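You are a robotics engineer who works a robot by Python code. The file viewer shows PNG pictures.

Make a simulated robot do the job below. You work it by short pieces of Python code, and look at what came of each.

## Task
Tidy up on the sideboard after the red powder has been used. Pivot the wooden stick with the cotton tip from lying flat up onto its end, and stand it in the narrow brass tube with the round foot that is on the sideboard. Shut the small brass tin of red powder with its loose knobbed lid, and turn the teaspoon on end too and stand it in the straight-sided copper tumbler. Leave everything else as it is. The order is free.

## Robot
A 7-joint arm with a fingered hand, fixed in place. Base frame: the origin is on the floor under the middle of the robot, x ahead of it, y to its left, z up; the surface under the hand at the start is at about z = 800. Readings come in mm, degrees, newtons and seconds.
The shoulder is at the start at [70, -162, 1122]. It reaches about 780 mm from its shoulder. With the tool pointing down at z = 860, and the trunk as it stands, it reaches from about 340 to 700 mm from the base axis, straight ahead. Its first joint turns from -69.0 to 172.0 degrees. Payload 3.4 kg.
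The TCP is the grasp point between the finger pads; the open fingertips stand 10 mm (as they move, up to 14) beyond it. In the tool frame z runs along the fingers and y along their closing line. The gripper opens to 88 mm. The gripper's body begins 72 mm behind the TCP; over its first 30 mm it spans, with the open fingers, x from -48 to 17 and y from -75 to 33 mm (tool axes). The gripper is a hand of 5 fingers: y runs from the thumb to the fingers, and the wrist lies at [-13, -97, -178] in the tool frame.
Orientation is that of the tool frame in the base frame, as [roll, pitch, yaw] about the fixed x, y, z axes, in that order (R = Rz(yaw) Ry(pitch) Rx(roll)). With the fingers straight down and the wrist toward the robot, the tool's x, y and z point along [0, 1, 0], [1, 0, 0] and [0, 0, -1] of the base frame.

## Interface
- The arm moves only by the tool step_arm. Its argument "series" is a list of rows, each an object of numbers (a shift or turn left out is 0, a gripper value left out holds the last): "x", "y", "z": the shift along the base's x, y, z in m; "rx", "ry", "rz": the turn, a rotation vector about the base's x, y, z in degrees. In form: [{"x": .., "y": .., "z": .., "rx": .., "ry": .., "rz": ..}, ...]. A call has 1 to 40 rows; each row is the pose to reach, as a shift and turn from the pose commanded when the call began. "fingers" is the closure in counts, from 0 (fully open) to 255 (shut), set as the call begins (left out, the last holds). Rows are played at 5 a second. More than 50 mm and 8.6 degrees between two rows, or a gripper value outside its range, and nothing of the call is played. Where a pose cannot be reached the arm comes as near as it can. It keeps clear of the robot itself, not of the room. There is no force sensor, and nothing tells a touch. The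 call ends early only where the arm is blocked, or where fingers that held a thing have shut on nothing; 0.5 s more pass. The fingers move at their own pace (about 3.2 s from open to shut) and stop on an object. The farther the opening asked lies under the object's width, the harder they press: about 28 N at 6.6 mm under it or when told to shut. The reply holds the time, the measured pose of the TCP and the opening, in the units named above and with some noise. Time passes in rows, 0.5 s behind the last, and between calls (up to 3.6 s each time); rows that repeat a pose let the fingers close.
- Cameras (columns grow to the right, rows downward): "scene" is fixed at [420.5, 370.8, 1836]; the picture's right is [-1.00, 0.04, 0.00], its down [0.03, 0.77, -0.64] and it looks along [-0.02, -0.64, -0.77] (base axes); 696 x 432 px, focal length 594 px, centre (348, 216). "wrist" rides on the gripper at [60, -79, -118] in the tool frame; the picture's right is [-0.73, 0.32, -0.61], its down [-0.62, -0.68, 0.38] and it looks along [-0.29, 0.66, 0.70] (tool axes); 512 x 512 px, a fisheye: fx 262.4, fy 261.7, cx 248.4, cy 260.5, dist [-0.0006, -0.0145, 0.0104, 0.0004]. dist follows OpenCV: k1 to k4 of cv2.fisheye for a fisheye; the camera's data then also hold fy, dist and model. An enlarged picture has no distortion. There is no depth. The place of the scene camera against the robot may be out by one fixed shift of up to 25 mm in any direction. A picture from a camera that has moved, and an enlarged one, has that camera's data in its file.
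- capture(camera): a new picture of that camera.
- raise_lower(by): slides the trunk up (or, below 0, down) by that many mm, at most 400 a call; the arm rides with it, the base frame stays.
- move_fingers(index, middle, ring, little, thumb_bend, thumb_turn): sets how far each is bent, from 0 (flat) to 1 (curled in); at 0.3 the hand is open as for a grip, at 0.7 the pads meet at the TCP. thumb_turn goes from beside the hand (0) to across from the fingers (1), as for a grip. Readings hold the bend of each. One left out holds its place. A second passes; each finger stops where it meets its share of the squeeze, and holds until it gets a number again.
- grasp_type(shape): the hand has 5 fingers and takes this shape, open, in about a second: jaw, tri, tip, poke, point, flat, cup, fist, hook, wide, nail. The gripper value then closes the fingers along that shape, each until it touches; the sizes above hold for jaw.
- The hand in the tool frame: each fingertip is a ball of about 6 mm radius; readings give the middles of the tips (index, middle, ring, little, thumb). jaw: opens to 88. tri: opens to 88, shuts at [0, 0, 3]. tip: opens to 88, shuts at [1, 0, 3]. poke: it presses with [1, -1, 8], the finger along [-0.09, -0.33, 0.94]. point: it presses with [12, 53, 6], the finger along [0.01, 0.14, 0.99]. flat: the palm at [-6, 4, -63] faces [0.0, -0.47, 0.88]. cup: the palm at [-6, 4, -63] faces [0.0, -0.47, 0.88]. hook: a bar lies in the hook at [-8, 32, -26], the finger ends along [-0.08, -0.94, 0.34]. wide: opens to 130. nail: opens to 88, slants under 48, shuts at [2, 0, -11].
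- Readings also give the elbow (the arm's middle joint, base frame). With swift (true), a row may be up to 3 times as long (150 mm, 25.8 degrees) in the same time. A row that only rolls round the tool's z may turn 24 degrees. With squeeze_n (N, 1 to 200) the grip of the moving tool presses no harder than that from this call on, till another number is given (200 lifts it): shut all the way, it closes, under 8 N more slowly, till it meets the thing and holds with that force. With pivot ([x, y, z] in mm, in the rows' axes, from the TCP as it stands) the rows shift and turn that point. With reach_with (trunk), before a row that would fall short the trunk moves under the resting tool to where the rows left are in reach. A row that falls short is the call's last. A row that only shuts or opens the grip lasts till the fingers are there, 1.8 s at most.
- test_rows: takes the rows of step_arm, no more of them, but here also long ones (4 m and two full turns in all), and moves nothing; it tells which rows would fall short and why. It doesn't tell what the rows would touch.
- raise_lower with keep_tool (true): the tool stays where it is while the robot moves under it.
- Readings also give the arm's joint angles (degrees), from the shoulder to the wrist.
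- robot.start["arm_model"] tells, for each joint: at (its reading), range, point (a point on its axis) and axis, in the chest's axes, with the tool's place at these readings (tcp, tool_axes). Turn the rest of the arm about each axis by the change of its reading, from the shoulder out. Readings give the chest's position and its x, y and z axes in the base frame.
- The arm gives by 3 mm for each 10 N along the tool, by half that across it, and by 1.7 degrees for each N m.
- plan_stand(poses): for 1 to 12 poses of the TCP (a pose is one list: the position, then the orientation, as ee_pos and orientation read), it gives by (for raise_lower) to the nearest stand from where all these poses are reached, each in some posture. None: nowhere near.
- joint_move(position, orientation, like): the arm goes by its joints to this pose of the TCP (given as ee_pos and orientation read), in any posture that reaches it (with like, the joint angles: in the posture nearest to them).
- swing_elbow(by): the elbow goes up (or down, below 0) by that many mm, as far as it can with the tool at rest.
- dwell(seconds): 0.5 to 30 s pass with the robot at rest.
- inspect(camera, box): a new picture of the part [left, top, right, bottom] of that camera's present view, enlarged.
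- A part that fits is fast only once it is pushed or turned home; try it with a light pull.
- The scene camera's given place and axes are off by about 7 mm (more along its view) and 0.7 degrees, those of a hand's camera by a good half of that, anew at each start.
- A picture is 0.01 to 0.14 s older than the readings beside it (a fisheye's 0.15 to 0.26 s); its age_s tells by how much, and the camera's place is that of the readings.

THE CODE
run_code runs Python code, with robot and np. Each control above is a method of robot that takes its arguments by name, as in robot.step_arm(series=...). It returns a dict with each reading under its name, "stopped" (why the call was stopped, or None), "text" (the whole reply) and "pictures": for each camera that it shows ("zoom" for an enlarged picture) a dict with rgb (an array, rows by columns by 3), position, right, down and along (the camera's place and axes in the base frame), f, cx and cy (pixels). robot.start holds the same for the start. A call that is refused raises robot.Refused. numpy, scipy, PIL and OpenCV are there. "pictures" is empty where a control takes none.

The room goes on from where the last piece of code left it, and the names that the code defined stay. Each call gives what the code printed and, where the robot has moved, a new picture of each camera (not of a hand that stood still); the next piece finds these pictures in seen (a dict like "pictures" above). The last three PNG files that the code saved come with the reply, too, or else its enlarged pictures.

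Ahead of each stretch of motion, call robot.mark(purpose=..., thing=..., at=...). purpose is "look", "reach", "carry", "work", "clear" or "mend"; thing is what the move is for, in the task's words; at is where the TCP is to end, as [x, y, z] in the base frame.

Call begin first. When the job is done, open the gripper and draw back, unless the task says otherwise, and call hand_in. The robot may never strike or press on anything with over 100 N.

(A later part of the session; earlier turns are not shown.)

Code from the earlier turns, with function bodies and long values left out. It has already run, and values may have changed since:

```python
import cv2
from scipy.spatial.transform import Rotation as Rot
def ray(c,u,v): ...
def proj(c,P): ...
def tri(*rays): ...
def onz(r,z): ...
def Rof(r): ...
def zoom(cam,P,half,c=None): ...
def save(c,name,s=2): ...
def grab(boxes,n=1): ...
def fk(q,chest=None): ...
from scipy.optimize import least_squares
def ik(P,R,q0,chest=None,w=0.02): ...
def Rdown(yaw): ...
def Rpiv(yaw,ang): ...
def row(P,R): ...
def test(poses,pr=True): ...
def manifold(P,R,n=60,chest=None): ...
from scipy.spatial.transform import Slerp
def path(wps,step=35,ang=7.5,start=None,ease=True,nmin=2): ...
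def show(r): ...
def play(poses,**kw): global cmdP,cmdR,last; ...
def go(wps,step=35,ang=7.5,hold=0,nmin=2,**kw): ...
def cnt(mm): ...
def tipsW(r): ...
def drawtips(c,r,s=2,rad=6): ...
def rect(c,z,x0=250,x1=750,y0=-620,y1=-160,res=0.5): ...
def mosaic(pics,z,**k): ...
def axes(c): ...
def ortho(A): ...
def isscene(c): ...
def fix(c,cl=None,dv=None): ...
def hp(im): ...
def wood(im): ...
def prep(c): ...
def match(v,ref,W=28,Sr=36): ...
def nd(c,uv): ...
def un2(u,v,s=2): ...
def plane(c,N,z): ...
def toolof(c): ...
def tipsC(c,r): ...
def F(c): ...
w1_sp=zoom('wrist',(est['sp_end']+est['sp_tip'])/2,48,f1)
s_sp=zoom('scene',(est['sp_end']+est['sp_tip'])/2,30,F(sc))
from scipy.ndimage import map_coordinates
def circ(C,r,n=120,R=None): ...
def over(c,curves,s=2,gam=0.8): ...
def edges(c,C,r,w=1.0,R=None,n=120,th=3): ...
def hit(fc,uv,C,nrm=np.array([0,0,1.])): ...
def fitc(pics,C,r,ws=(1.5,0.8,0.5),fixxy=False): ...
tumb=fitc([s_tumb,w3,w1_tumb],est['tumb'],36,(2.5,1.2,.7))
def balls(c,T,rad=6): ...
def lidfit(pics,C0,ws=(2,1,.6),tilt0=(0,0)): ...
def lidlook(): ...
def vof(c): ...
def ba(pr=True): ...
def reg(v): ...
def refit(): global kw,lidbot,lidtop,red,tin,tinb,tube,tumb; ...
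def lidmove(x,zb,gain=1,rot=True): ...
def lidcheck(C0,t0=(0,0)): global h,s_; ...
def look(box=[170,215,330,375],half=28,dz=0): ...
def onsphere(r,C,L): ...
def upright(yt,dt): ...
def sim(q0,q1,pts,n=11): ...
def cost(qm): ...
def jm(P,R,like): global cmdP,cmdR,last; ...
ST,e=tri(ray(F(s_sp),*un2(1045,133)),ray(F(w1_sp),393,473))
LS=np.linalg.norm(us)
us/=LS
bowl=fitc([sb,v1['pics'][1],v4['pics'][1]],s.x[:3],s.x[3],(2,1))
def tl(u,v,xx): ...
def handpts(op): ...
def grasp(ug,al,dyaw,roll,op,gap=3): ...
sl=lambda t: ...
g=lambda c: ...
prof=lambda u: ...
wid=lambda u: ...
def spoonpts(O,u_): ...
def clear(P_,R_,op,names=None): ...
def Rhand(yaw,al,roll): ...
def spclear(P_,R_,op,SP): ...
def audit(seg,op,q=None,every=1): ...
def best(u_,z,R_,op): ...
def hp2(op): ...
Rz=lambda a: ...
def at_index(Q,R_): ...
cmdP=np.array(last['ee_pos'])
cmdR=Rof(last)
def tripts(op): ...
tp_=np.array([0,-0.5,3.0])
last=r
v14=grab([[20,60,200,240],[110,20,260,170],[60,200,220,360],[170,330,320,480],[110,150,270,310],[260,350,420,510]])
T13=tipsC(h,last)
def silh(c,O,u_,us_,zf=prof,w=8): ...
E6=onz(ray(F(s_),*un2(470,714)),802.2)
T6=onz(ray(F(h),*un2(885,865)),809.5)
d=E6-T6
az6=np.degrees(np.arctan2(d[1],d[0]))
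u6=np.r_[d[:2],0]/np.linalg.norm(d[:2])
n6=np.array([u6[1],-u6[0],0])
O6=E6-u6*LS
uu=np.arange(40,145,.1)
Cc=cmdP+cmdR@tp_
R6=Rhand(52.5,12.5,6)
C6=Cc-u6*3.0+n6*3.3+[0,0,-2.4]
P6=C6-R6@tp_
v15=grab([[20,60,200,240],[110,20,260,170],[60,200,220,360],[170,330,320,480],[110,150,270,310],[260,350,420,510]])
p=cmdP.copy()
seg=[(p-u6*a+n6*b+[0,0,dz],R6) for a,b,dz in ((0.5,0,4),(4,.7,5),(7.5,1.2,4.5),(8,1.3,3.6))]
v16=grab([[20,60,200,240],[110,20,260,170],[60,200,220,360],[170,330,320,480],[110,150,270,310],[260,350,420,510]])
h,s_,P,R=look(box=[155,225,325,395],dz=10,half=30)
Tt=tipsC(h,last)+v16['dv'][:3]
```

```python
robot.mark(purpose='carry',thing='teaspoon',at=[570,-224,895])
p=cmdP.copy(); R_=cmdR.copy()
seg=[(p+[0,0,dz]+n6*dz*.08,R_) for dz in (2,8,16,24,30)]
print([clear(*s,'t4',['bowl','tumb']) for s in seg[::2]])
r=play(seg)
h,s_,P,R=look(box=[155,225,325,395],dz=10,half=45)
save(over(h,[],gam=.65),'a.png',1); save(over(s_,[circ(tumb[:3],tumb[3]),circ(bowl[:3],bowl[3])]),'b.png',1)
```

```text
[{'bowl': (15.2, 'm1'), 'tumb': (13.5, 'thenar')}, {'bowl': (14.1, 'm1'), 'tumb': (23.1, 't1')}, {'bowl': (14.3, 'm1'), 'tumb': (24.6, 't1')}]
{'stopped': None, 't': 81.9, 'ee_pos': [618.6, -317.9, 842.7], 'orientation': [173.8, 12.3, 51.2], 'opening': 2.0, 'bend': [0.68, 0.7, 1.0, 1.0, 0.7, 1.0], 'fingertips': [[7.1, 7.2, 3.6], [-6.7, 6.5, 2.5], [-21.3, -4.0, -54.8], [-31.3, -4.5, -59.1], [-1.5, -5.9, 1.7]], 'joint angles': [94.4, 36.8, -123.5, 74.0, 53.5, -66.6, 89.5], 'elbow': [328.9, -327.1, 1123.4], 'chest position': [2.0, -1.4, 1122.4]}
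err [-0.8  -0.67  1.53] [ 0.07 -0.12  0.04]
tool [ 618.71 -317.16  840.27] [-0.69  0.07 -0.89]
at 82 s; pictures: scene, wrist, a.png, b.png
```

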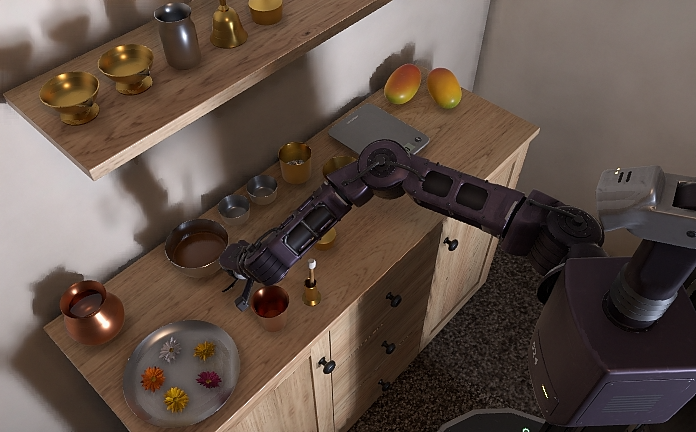

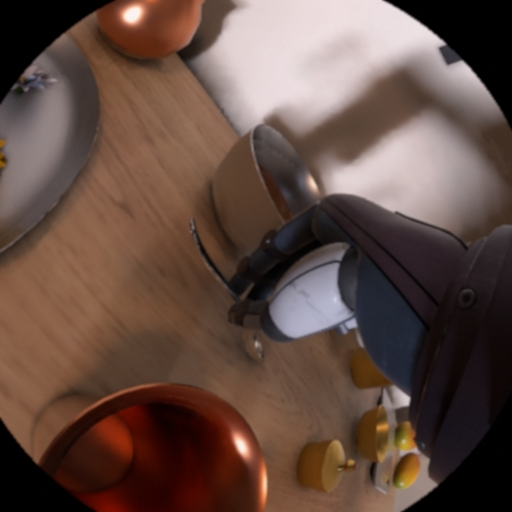

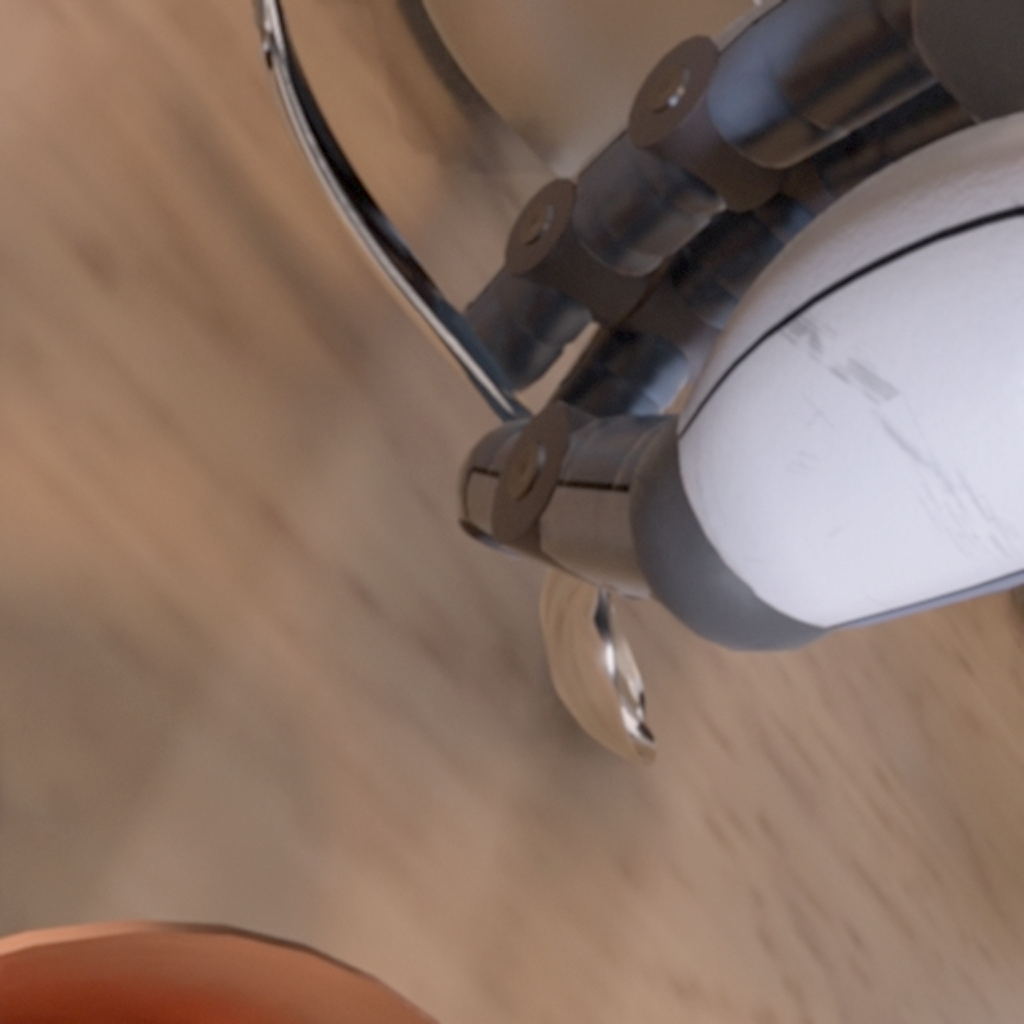

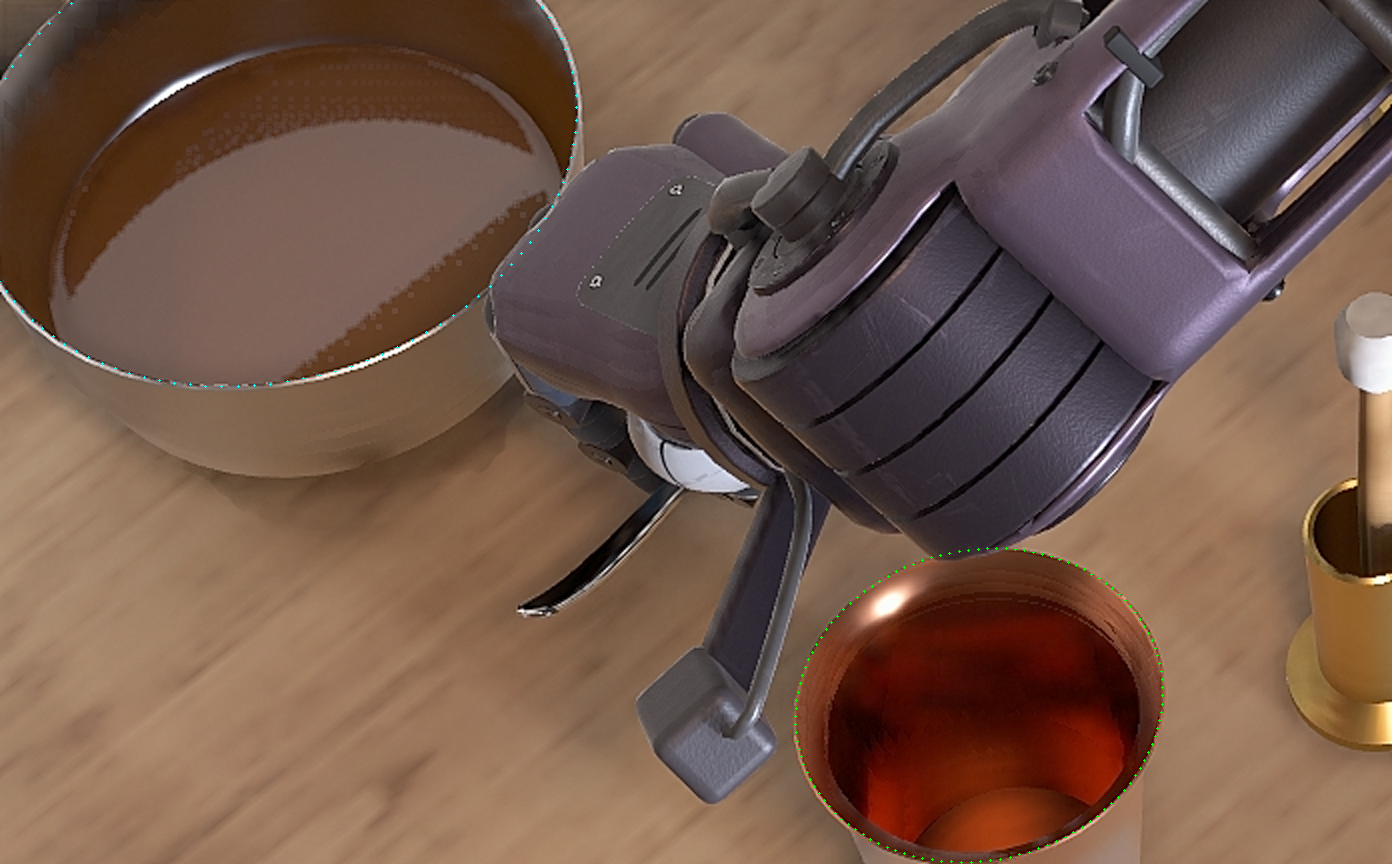

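```python
hz=robot.inspect(camera='wrist',box=[165,205,315,370])['pictures']['zoom']; save(over(hz,[],gam=.65),'a.png',1)
hy=robot.inspect(camera='wrist',box=[210,262,280,332])['pictures']['zoom']; save(over(hy,balls(hy,tipsC(hy,last)[[0,1,4]]),gam=.55),'b.png',1)
uvE=proj(fix(hz),ray(fix(h),*un2(266,-10))[0]+100*ray(fix(h),*un2(266,-10))[1]); print(uvE*2)
for v in (-20,0,20):
    E7,e=tri(ray(fix(h),*un2(266,v)),ray(F(s_),*un2(522,611))); o,d=ray(fix(h),*un2(652,752)); print(E7,e[0],onsphere((o,d),E7,139))
```

```text
[240.15 103.72]
[ 650.21 -269.98  856.52] [-0.05 -0.09  0.05] [ 579.65 -377.48  803.75]
[ 650.9  -272.65  852.97] [ 0.09  0.17 -0.09] [ 579.37 -380.26  801.75]
[ 651.62 -275.49  849.18] [ 0.26  0.44 -0.23] [ 579.07 -383.21  799.63]
at 82 s; pictures: a.png, b.png
```

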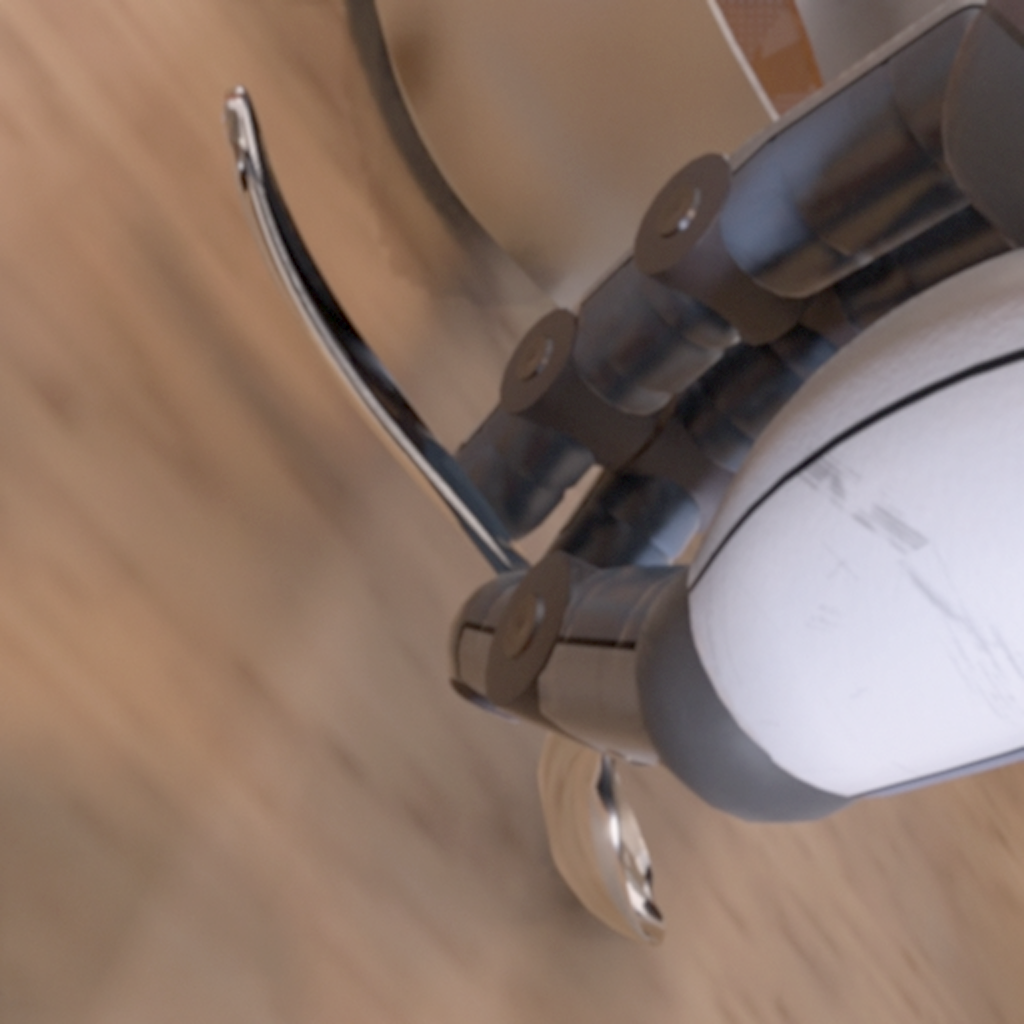

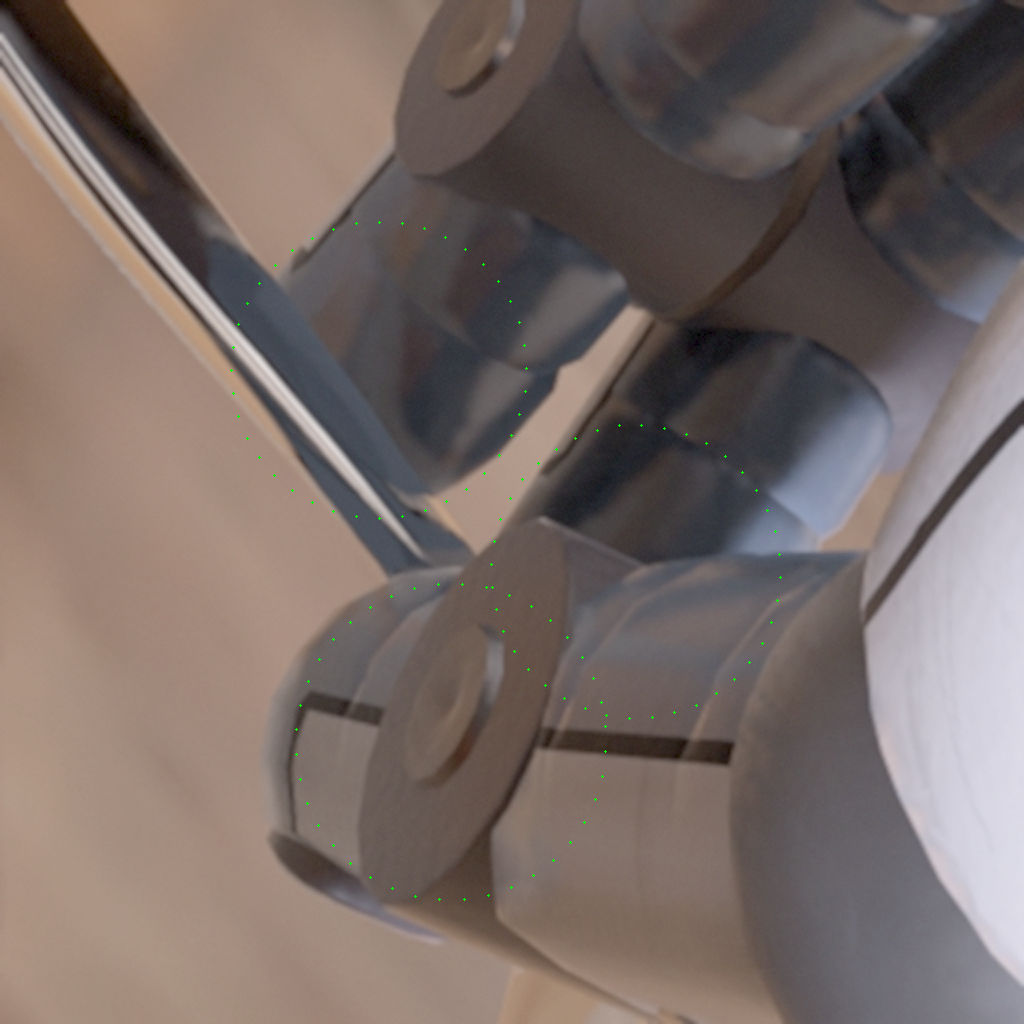

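```python
cl_=lambda a:np.array([a,0,prof(a)-799.4-0.7*(a<135)])
bw=[]
for a in np.linspace(0,46,24):
    s=np.sqrt(max(0,1-((a-23)/23)**2)); zr=9.8+3.2*a/46
    for t in np.linspace(0,np.pi,13): bw.append([a,13*s*np.cos(t),zr-11.4*s**1.4*np.sin(t)])
SM=np.array(bw+[cl_(a)+[0,s*(wid(a)-.6)/2,0] for a in np.arange(48,139,3) for s in (-1,1)])
hl=np.array([cl_(a) for a in np.arange(60,139.1,.5)])
def sppose(x): return Rot.from_euler('ZYX',[x[3],-x[4],x[5]],degrees=True).as_matrix(),x[:3]
def spW(x,Q): Rr,c=sppose(x); return c+(np.array(Q)-cl_(77))@Rr.T
def spfit(pts,lines,x0,pinch):
    def f(x):
        res=[(x[:3]-pinch)/1.5]
        for c,uv,Q in pts:
            W=spW(x,Q); res.append((proj(c,W)-uv)*((W-c['position'])@c['along'])/c['f']/.7)
        for c,uv in lines:
            W=spW(x,hl); pr=proj(c,W); k=np.clip(np.linalg.norm(pr-uv,axis=1).argmin(),1,len(pr)-2); t=pr[k+1]-pr[k-1]; t/=np.linalg.norm(t); e=uv-pr[k]
            res.append([(t[0]*e[1]-t[1]*e[0])*((W[k]-c['position'])@c['along'])/c['f']/.3])
        return np.concatenate(res)
    s=least_squares(f,x0,diff_step=1e-5); print(s.x,s.fun.round(1)); return s.x
fz=fix(hz); fs=F(s_); pinch=P+R@np.array([0,0.5,2.7])
xs=spfit([(fz,un2(235,103),cl_(138.8)),(fs,un2(522,611),cl_(138.8)),(fz,un2(660,928),[0,0,9.8])],[(fz,un2(*p)) for p in [(272,230),(330,335),(400,432),(460,502)]]+[(fs,un2(*p)) for p in [(590,573),(640,527)]],np.r_[pinch,54,24,35],pinch)
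print(spW(xs,SM)[:,2].min())
save(over(hz,[spW(xs,SM)],gam=.65),'a.png',.9)
ST_=(spW(xs,SM)-P)@R; tipT=(spW(xs,[0,0,9.8])-P)@R; endT=(spW(xs,cl_(138.8))-P)@R; comT=(spW(xs,[52,0,7])-P)@R; print(tipT,endT,comT,(xs[:3]-P)@R)
```

```text
[ 619.59 -320.04  835.33   55.68   24.48   27.33] [ 0.4 -1.3 -1.6 -0.7 -0.2  0.3  1.5  0.4 -0.2 -0.7 -1.5 -0.5  1.2  0.1  0.8]
800.0763878633475
[-62.21   3.02  51.58] [ 52.14  -2.63 -27.25] [-19.36   0.89  22.06] [-0.59  1.94  5.42]
at 82 s; pictures: a.png
```

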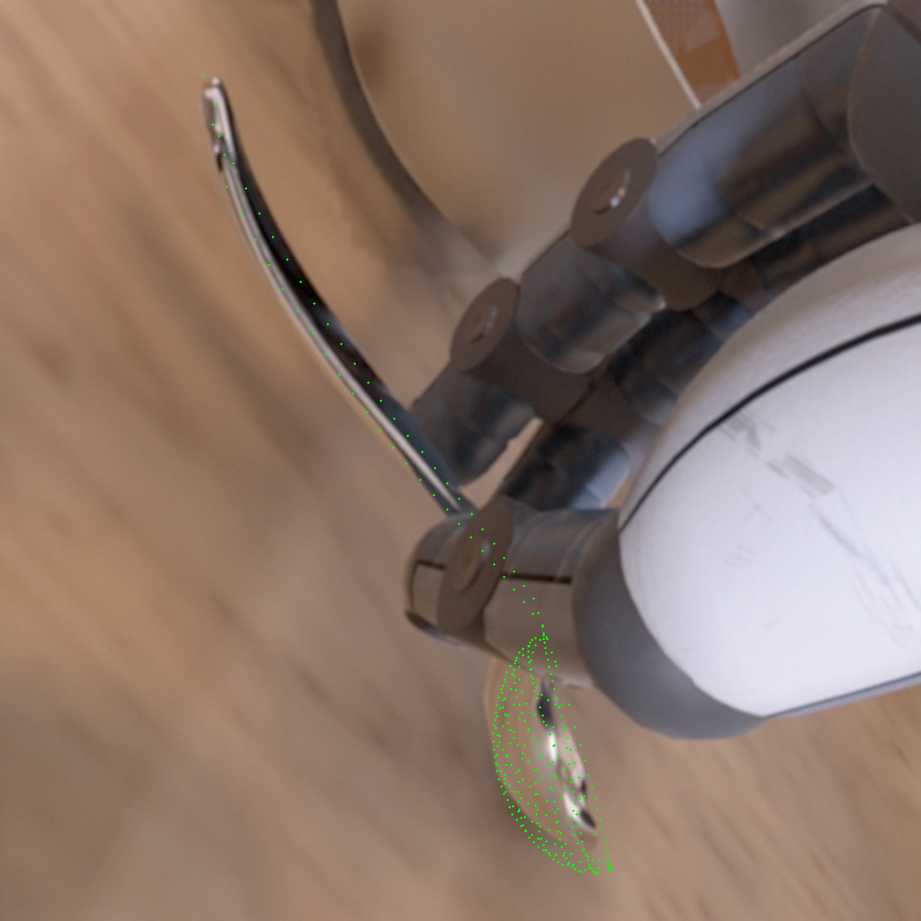

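```python
off=np.array(last['ee_pos'])-cmdP; print(off)
tipW=cmdP+cmdR@tipT; z0=(cmdP+ST_@cmdR.T)[:,2].min(); print(tipW,z0)
R7=Rhand(40,-36,2); SL7=Slerp([0,1],Rot.from_matrix([cmdR,R7])); seg=[]
for t in (.09,.25,.41,.57,.73,.89,1):
    R_=SL7(t).as_matrix(); P_=tipW-R_@tipT; P_[2]=z0-(ST_@R_.T)[:,2].min()-0.5*t; seg.append((P_,R_))
audit(seg,'t4')
Rv=Rpiv(30,54); Pv=np.r_[tumb[:2],888]-Rv@tipT
r=test(seg+[(Pv,Rv),(Pv-[0,0,75],Rv)])
if 'every row' in r['text']:
    r=play(seg)
    hz2=robot.inspect(camera='wrist',box=[165,205,315,370])['pictures']['zoom']
    h,s_,P,R=look(box=[155,175,325,395],dz=0,half=45)
    save(np.hstack([over(hz,[],gam=.65),over(hz2,[],gam=.65)]),'a.png',.8); save(over(s_,[]),'b.png',1)
```

```text
[-0.8  -0.67  1.53]
[ 581.08 -378.45  804.79] 801.0680077959707
0 [ 618. -320.  846.] [  95.   40. -123.   76.   52.  -64.   92.] 0.0 bowl (15.8, 'm1') top (35.7, 't3') forearm-stick 122
1 [ 616. -326.  854.] [  95.   45. -121.   81.   50.  -61.   97.] 0.0 bowl (20.4, 'm1') top (43.4, 't3') forearm-stick 118
2 [ 612. -332.  861.] [  96.   50. -119.   85.   47.  -57.  102.] 0.0 bowl (25.7, 'm2') top (50.7, 't3') forearm-stick 112
3 [ 608. -339.  867.] [  95.   56. -117.   88.   45.  -52.  107.] 0.0 bowl (30.8, 'i2') top (57.2, 't3') forearm-stick 109
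4 [ 603. -347.  872.] [  94.   61. -115.   91.   41.  -47.  113.] 0.0 bowl (35.2, 'i2') top (62.1, 'm3') forearm-stick 110
5 [ 597. -355.  876.] [  91.   65. -113.   93.   37.  -42.  119.] 0.0 bowl (40.9, 'i2') top (65.6, 'm3') forearm-stick 114
6 [ 593. -361.  879.] [  89.   68. -111.   94.   33.  -37.  124.] 0.0 bowl (45.1, 'i2') top (67.2, 'm3') forearm-stick 118
every row is in reach
{'stopped': None, 't': 83.8, 'ee_pos': [591.9, -359.8, 879.9], 'orientation': [177.6, -35.8, 41.6], 'opening': 2.6, 'bend': [0.68, 0.7, 1.0, 1.0, 0.71, 1.0], 'fingertips': [[7.0, 8.3, 2.8], [-6.7, 6.5, 2.5], [-21.3, -4.0, -54.8], [-31.3, -4.5, -59.1], [-0.4, -6.1, 1.9]], 'joint angles': [90.3, 68.1, -112.1, 94.7, 34.0, -38.1, 123.8], 'elbow': [209.7, -440.1, 1113.2], 'chest position': [1.5, -1.9, 1122.7]}
err [-0.81  1.38  1.19] [-0.07  0.17  0.19]
tool [ 591.85 -360.1   879.31] [-0.86  1.08  0.6 ]
at 84 s; pictures: scene, wrist, a.png, b.png
```

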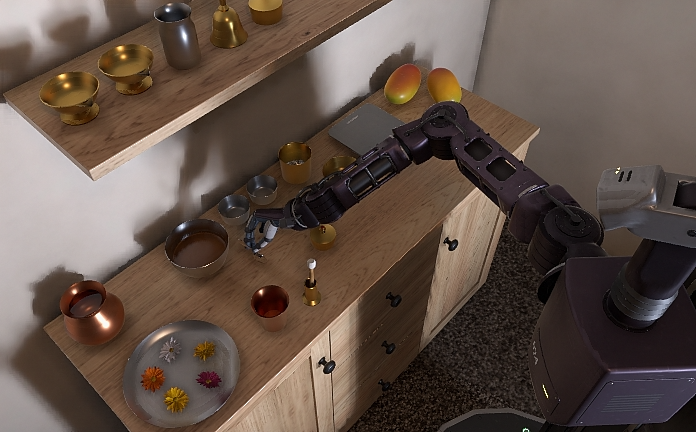

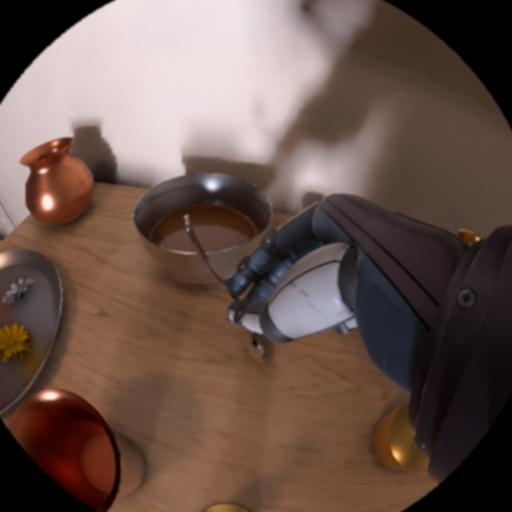

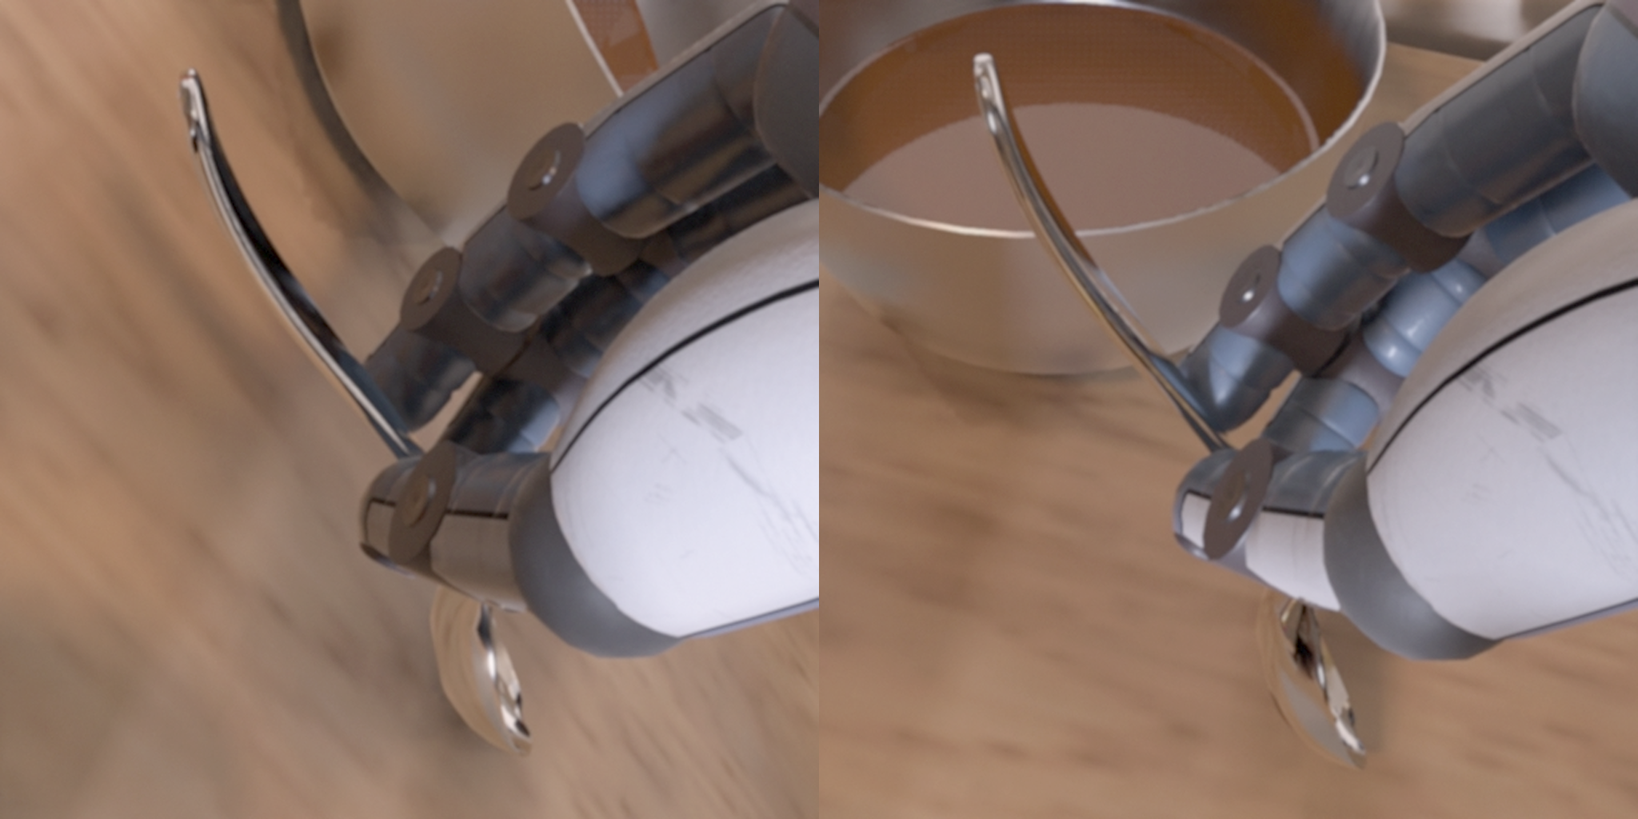

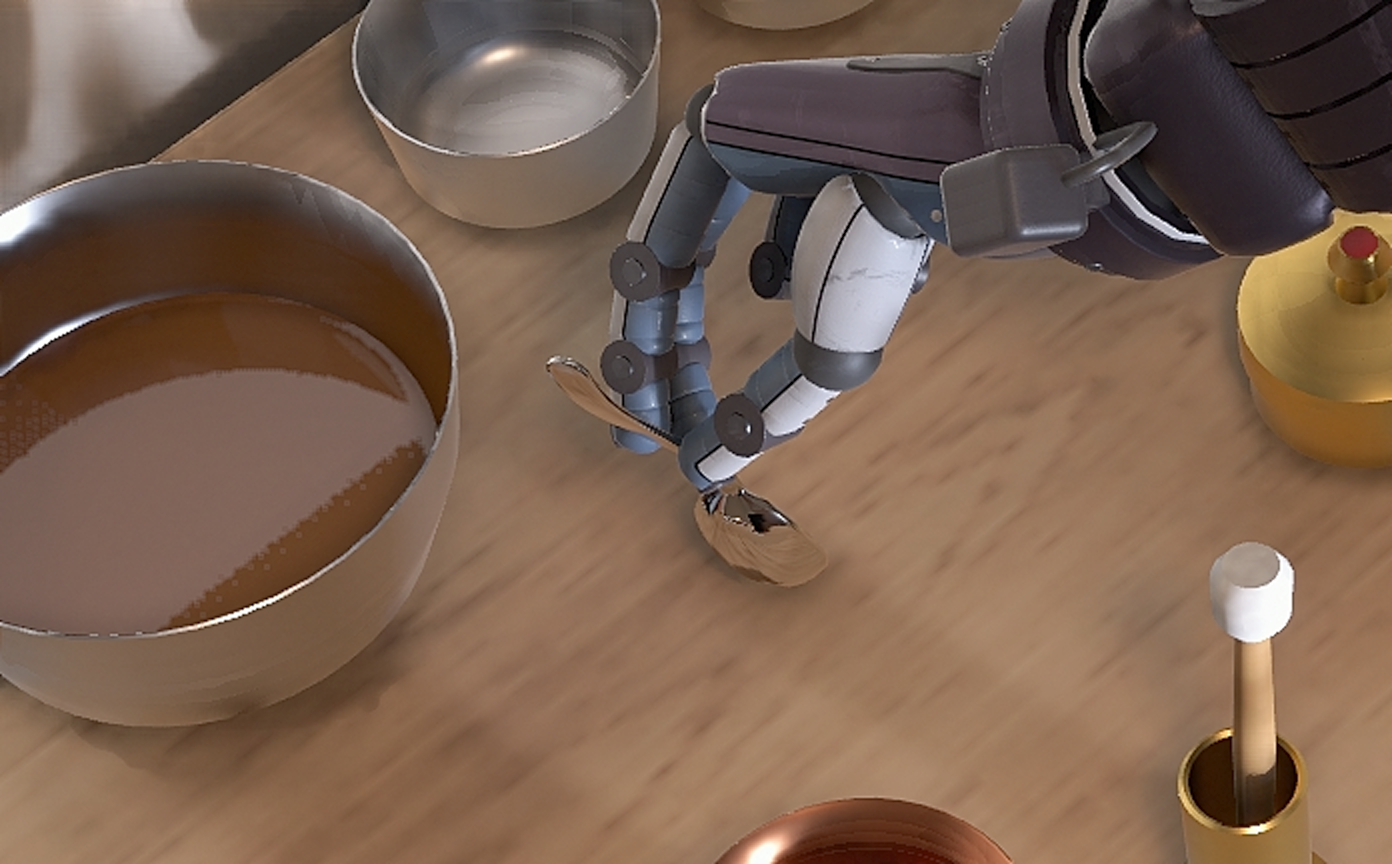

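```python
fz=fix(hz2); fs=F(s_)
E8,e=tri(ray(fz,*un2((984-819.2)/.8,62/.8)),ray(fs,*un2(553,362))); print(E8,e)
T8,e=tri(ray(fz,*un2((1360-819.2)/.8,758/.8)),ray(fs,*un2(821,568))); print(T8,e,np.linalg.norm(E8-T8))
tipT=(T8-P)@R; endT=(E8-P)@R; dT=(endT-tipT)/np.linalg.norm(endT-tipT); print(tipT,endT,dT,np.degrees(np.arctan2(-dT[2],dT[0])))
def align(R_,d_,to):
    d=R_@d_; ax=np.cross(d,to); return Rot.from_rotvec(ax/np.linalg.norm(ax)*np.arcsin(np.linalg.norm(ax))).as_matrix()@R_
for yt in (15,25,35):
  for lean in (0,8,15,20):
    a=np.radians(yt); l=np.radians(lean); to=np.array([np.sin(l)*np.cos(a),np.sin(l)*np.sin(a),np.cos(l)])
    R_=align(Rpiv(yt,58-lean),dT,to)
    print(yt,lean,[(zt_,list(clear(np.r_[tumb[:2],zt_]-R_@tipT,R_,'t20',['tumb','stick']).values())) for zt_ in (806,811,816)])
```

```text
[ 613.29 -339.85  931.31] [array([ 0.02, -0.06,  0.05]), array([-0.02,  0.06, -0.05])]
[ 573.74 -373.94  810.85] [array([-0.38,  0.13, -0.15]), array([ 0.38, -0.13,  0.15])] 131.29415913745072
[-58.57  -3.21  42.02] [ 54.38  -0.06 -24.84] [ 0.86  0.02 -0.51] 30.62367970892813
15 0 [(806, [(-3.5, 'palm'), (-11.2, 'm3')]), (811, [(-3.5, 'palm'), (-6.4, 'm3')]), (816, [(-3.5, 'palm'), (-1.2, 'm3')])]
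15 8 [(806, [(3.7, 'palm'), (-10.8, 'm3')]), (811, [(3.7, 'palm'), (-5.7, 'm3')]), (816, [(3.7, 'palm'), (-0.8, 'm3')])]
15 15 [(806, [(13.1, 'palm'), (-11.5, 'm3')]), (811, [(13.1, 'palm'), (-6.7, 'm3')]), (816, [(13.1, 'palm'), (-1.4, 'm3')])]
15 20 [(806, [(21.0, 'palm'), (-12.5, 'm3')]), (811, [(21.0, 'palm'), (-7.6, 'm3')]), (816, [(21.0, 'palm'), (-2.5, 'm3')])]
25 0 [(806, [(-9.0, 'palm'), (-11.2, 'm3')]), (811, [(-9.0, 'palm'), (-6.4, 'm3')]), (816, [(-9.0, 'palm'), (-1.2, 'm3')])]
25 8 [(806, [(-0.5, 'palm'), (-10.8, 'm3')]), (811, [(-0.5, 'palm'), (-5.7, 'm3')]), (816, [(-0.5, 'palm'), (-0.8, 'm3')])]
25 15 [(806, [(10.2, 'palm'), (-11.5, 'm3')]), (811, [(10.2, 'palm'), (-6.7, 'm3')]), (816, [(10.5, 'palm'), (-1.4, 'm3')])]
25 20 [(806, [(19.0, 'palm'), (-12.5, 'm3')]), (811, [(19.3, 'palm'), (-7.6, 'm3')]), (816, [(20.4, 'palm'), (-2.5, 'm3')])]
35 0 [(806, [(-14.7, 'palm'), (-11.2, 'm3')]), (811, [(-14.7, 'palm'), (-6.4, 'm3')]), (816, [(-14.7, 'palm'), (-1.2, 'm3')])]
35 8 [(806, [(-7.3, 'palm'), (-10.8, 'm3')]), (811, [(-7.3, 'palm'), (-5.7, 'm3')]), (816, [(-6.4, 'palm'), (-0.8, 'm3')])]
35 15 [(806, [(4.6, 'palm'), (-11.5, 'm3')]), (811, [(6.2, 'palm'), (-6.7, 'm3')]), (816, [(9.0, 'palm'), (-1.4, 'm3')])]
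35 20 [(806, [(15.8, 'palm'), (-12.5, 'm3')]), (811, [(17.9, 'palm'), (-7.6, 'm3')]), (816, [(20.4, 'palm'), (-2.5, 'm3')])]
at 84 s; pictures: none, as the robot has not moved
```

```python
T8=onsphere(ray(fz,*un2((1360-819.2)/.8,758/.8)),E8,138.5); print(T8)
tipT=(T8-P)@R; dT=(endT-tipT)/np.linalg.norm(endT-tipT); print(tipT,dT)
pinch=P+R@np.array([0,0.5,2.7])
xs2=spfit([(fz,un2((984-819.2)/.8,62/.8),cl_(138.8)),(fs,un2(553,362),cl_(138.8)),(fz,un2((1360-819.2)/.8,758/.8),[0,0,9.8])],[(fz,un2((a-819.2)/.8,b/.8)) for a,b in [(1022,180),(1075,270),(1135,345),(1195,412)]]+[(fs,un2(*p)) for p in [(600,405),(660,438)]],np.r_[pinch,42,70,40],pinch)
ST_=(spW(xs2,SM)-P)@R
save(np.hstack([over(hz2,[spW(xs2,SM)])[:864+100][100:,:800],over(s_,[spW(xs2,SM)])[:,450:1000]]),'a.png',1)
from scipy.optimize import minimize
def relpose(x):
    to=np.array([np.tan(np.radians(x[1])),np.tan(np.radians(x[2])),1]); to/=np.linalg.norm(to)
    R_=align(Rpiv(x[0],50),dT,to); return np.r_[tumb[:2]+x[3:5],x[5]]-R_@tipT,R_
def spwall(P_,R_):
    W=P_+ST_@R_.T; W=W[W[:,2]<876]
    return (np.interp(W[:,2],[802,806,866,876],[23,25,30,35])-np.linalg.norm(W[:,:2]-tumb[:2],axis=1)).min() if len(W) else 99
rng=np.random.default_rng(1); out=[]
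for i in range(2500):
    x=np.array([rng.uniform(22,35),rng.uniform(5,22),rng.uniform(-3,20),rng.uniform(-8,10),rng.uniform(-8,12),816])
    if np.hypot(x[1],x[2])>21: continue
    P_,R_=relpose(x)
    if spwall(P_,R_)<4: continue
    for _ in range(2):
        c=min(clear(P_,R_,'t4')['tumb'][0],clear(P_,R_,'t20')['tumb'][0]); x[5]+=4-c; P_,R_=relpose(x)
    c=clear(P_,R_,'t20')
    if c['stick'][0]>14: out.append((x[5],x,c['stick'],c['tumb'],spwall(P_,R_)))
out.sort(key=lambda o:o[0])
for o in out[:8]+out[40:200:40]: print(o)
```

```text
[ 576.28 -376.69  803.03]
[-63.09   0.28  48.54] [ 0.85 -0.   -0.53]
[ 595.53 -359.03  876.47   41.38   70.1    38.65] [ 1.4  0.3 -0.5 -1.5 -0.5  1.1  0.4  0.7 -0.1 -0.4 -1.7  0.1  1.4  0.2  0. ]
(np.float64(813.2), array([ 24.82,   6.24,   8.49,   1.2 ,  10.57, 813.2 ]), (15.1, 'palm'), (4.6, 'm3'), np.float64(4.271433802293004))
(np.float64(813.2), array([ 22.22,   6.19,  10.44,   0.01,   8.22, 813.2 ]), (16.7, 'palm'), (5.0, 'm3'), np.float64(5.672287396108526))
(np.float64(813.3), array([ 28.71,   6.97,  11.34,   5.98,   4.26, 813.3 ]), (16.5, 'palm'), (4.8, 'm3'), np.float64(6.282653167309238))
(np.float64(813.3), array([ 25.56,   5.12,  11.85,   4.96,   8.71, 813.3 ]), (18.9, 'palm'), (4.7, 't3'), np.float64(3.9856526606999445))
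(np.float64(813.3), array([ 26.63,   7.48,   9.11,   4.92,   4.6 , 813.3 ]), (14.9, 'palm'), (4.6, 'm3'), np.float64(7.438583947582373))
(np.float64(813.3), array([ 24.78,   6.86,  10.8 ,   6.49,   6.35, 813.3 ]), (19.0, 'palm'), (4.9, 'm3'), np.float64(4.932032397649124))
(np.float64(813.3), array([ 27.47,   7.03,  10.07,   4.19,   6.32, 813.3 ]), (16.3, 'palm'), (4.8, 'm3'), np.float64(6.649711034196834))
(np.float64(813.3), array([ 32.91,   5.78,  11.11,   7.43,   6.36, 813.3 ]), (14.6, 'palm'), (4.8, 'm3'), np.float64(4.149388237370875))
(np.float64(813.7), array([ 28.5 ,  10.06,  11.5 ,   2.57,   6.16, 813.7 ]), (20.8, 'palm'), (4.7, 'm3'), np.float64(6.548508151583778))
(np.float64(813.9), array([ 27.66,   9.99,  13.74,   7.21,  -1.22, 813.9 ]), (21.5, 'palm'), (4.7, 't3'), np.float64(5.4102511816786105))
(np.float64(814.1), array([ 23.  ,  11.77,  14.03,   0.13,   1.03, 814.1 ]), (21.8, 'palm'), (4.3, 't3'), np.float64(10.906798357118479))
(np.float64(814.2), array([ 25.35,   9.59,  15.13,   2.  ,  -5.87, 814.2 ]), (16.3, 'palm'), (4.0, 't3'), np.float64(10.136637116308588))
at 84 s; pictures: a.png
```

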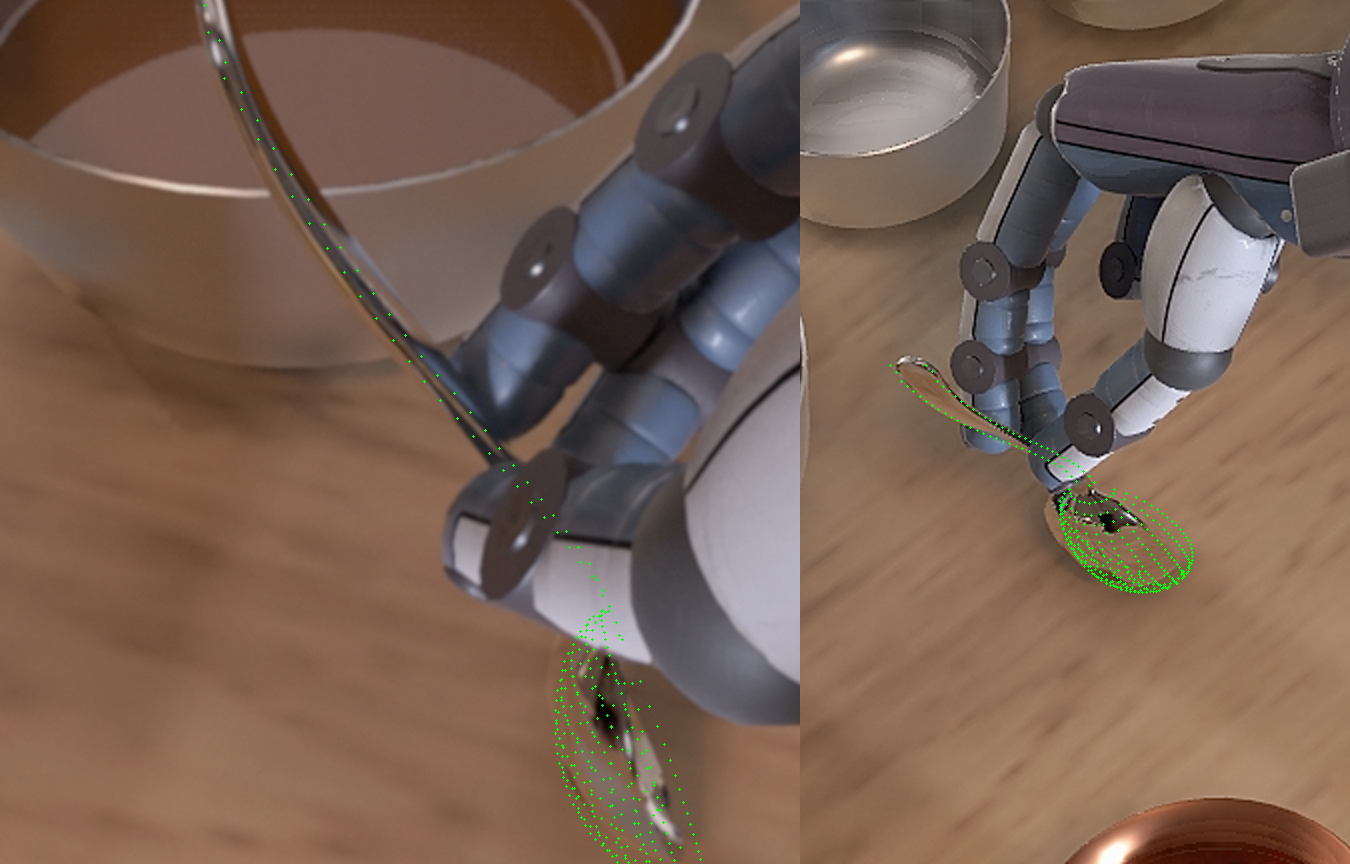

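```python
xr=np.array([27,9,10,4,4,814.]); Pr,Rr_=relpose(xr); ax_=Rr_@dT; print(Pr,clear(Pr,Rr_,'t20'),spwall(Pr,Rr_))
Ph=Pr+[1,1,76]
SL8=Slerp([0,1],Rot.from_matrix([cmdR,Rr_]))
seg=path([(cmdP+[-3,8,42],SL8(.4).as_matrix()),(np.r_[(cmdP*.5+Ph*.5)[:2],Ph[2]+5],SL8(.8).as_matrix()),(Ph,Rr_)],step=27,ang=6)
audit(seg,'t4'); print([(P_+R_@tipT).round() for P_,R_ in seg]); r=test(seg+[(Pr,Rr_),(Pr-Rr_[:,2]*30+[0,0,80],Rr_)])
mc=min(min(v[0] for k,v in clear(P_,R_,'t4').items()) for P_,R_ in seg)
if 'every row' in r['text'] and mc>15:
    robot.mark(purpose='carry',thing='teaspoon',at=Pr.round(1).tolist())
    r=play(seg)
    hz3=robot.inspect(camera='wrist',box=[165,205,315,370])['pictures']['zoom']
    h,s_,P,R=look(box=[155,175,325,395],dz=-40,half=50)
    cs=[np.array([P+R@tipT,P+R@endT]),circ(tumb[:3],tumb[3])]
    save(np.hstack([over(hz2,[],gam=.65),over(hz3,cs,gam=.65)]),'a.png',.8); save(over(s_,cs),'b.png',1)
```

```text
[ 562.55 -218.35  892.75] {'bowl': (133.9, 'm1'), 'stick': (17.1, 'palm'), 'tube': (51.0, 'l1'), 'tin': (145.3, 'palm'), 'plate': (88.6, 't3'), 'tumb': (5.2, 'm3'), 'top': (81.7, 'm3')} 7.844460852684183
0 [ 592. -361.  889.] [  91.   69. -111.   96.   33.  -39.  125.] 0.0 bowl (50.7, 'i3') top (77.2, 'm3') forearm-stick 124
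1 [ 591. -357.  910.] [  92.   70. -110.   99.   32.  -43.  128.] 0.0 stick (61.8, 'flange') top (98.3, 'm3') forearm-stick 135
2 [ 588. -347.  933.] [  94.   71. -108.  104.   31.  -49.  131.] 0.0 stick (69.6, 'thenar') top (121.9, 'm3') forearm-stick 149
3 [ 584. -326.  956.] [  96.   70. -107.  109.   31.  -55.  133.] 0.0 stick (76.8, 'thenar') top (144.9, 'm3') forearm-stick 165
4 [ 580. -301.  972.] [  97.   68. -106.  113.   30.  -62.  138.] 0.0 stick (71.9, 'l2') top (160.2, 'm3') forearm-stick 178
5 [ 575. -276.  974.] [  96.   65. -105.  117.   28.  -68.  143.] 0.0 stick (65.3, 'l2') top (162.1, 'm3') forearm-stick 184
6 [ 570. -249.  973.] [  95.   62. -105.  120.   27.  -74.  148.] 0.0 stick (64.5, 'l2') top (161.1, 'm3') forearm-stick 193
7 [ 566. -227.  970.] [  94.   59. -105.  122.   26.  -79.  152.] 0.0 stick (67.6, 'l1') top (158.7, 'm3') forearm-stick 200
8 [ 564. -217.  969.] [  94.   57. -105.  122.   25.  -81.  153.] 0.0 stick (68.5, 'l1') top (157.1, 'm3') forearm-stick 203
[array([ 578., -377.,  812.]), array([ 578., -371.,  833.]), array([ 577., -360.,  856.]), array([ 575., -339.,  878.]), array([ 572., -312.,  893.]), array([ 568., -287.,  895.]), array([ 564., -260.,  894.]), array([ 560., -238.,  892.]), array([ 558., -228.,  890.])]
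every row is in reach
{'stopped': None, 't': 86.2, 'ee_pos': [560.9, -216.6, 971.0], 'orientation': [173.4, -45.0, 32.6], 'opening': 1.9, 'bend': [0.69, 0.7, 1.0, 1.0, 0.71, 1.0], 'fingertips': [[6.7, 7.2, 3.2], [-6.7, 6.5, 2.5], [-21.3, -4.0, -54.8], [-31.3, -4.5, -59.1], [-1.0, -6.2, 2.2]], 'joint angles': [95.3, 57.0, -106.5, 122.5, 25.5, -80.9, 153.7], 'elbow': [259.5, -406.4, 1132.8], 'chest position': [1.0, -2.6, 1125.6]}
err [-2.65  0.75  2.25] [-0.25  0.23  0.09]
tool [ 562.78 -217.98  969.16] [-0.76 -0.63  0.41]
at 86 s; pictures: scene, wrist, a.png, b.png
```

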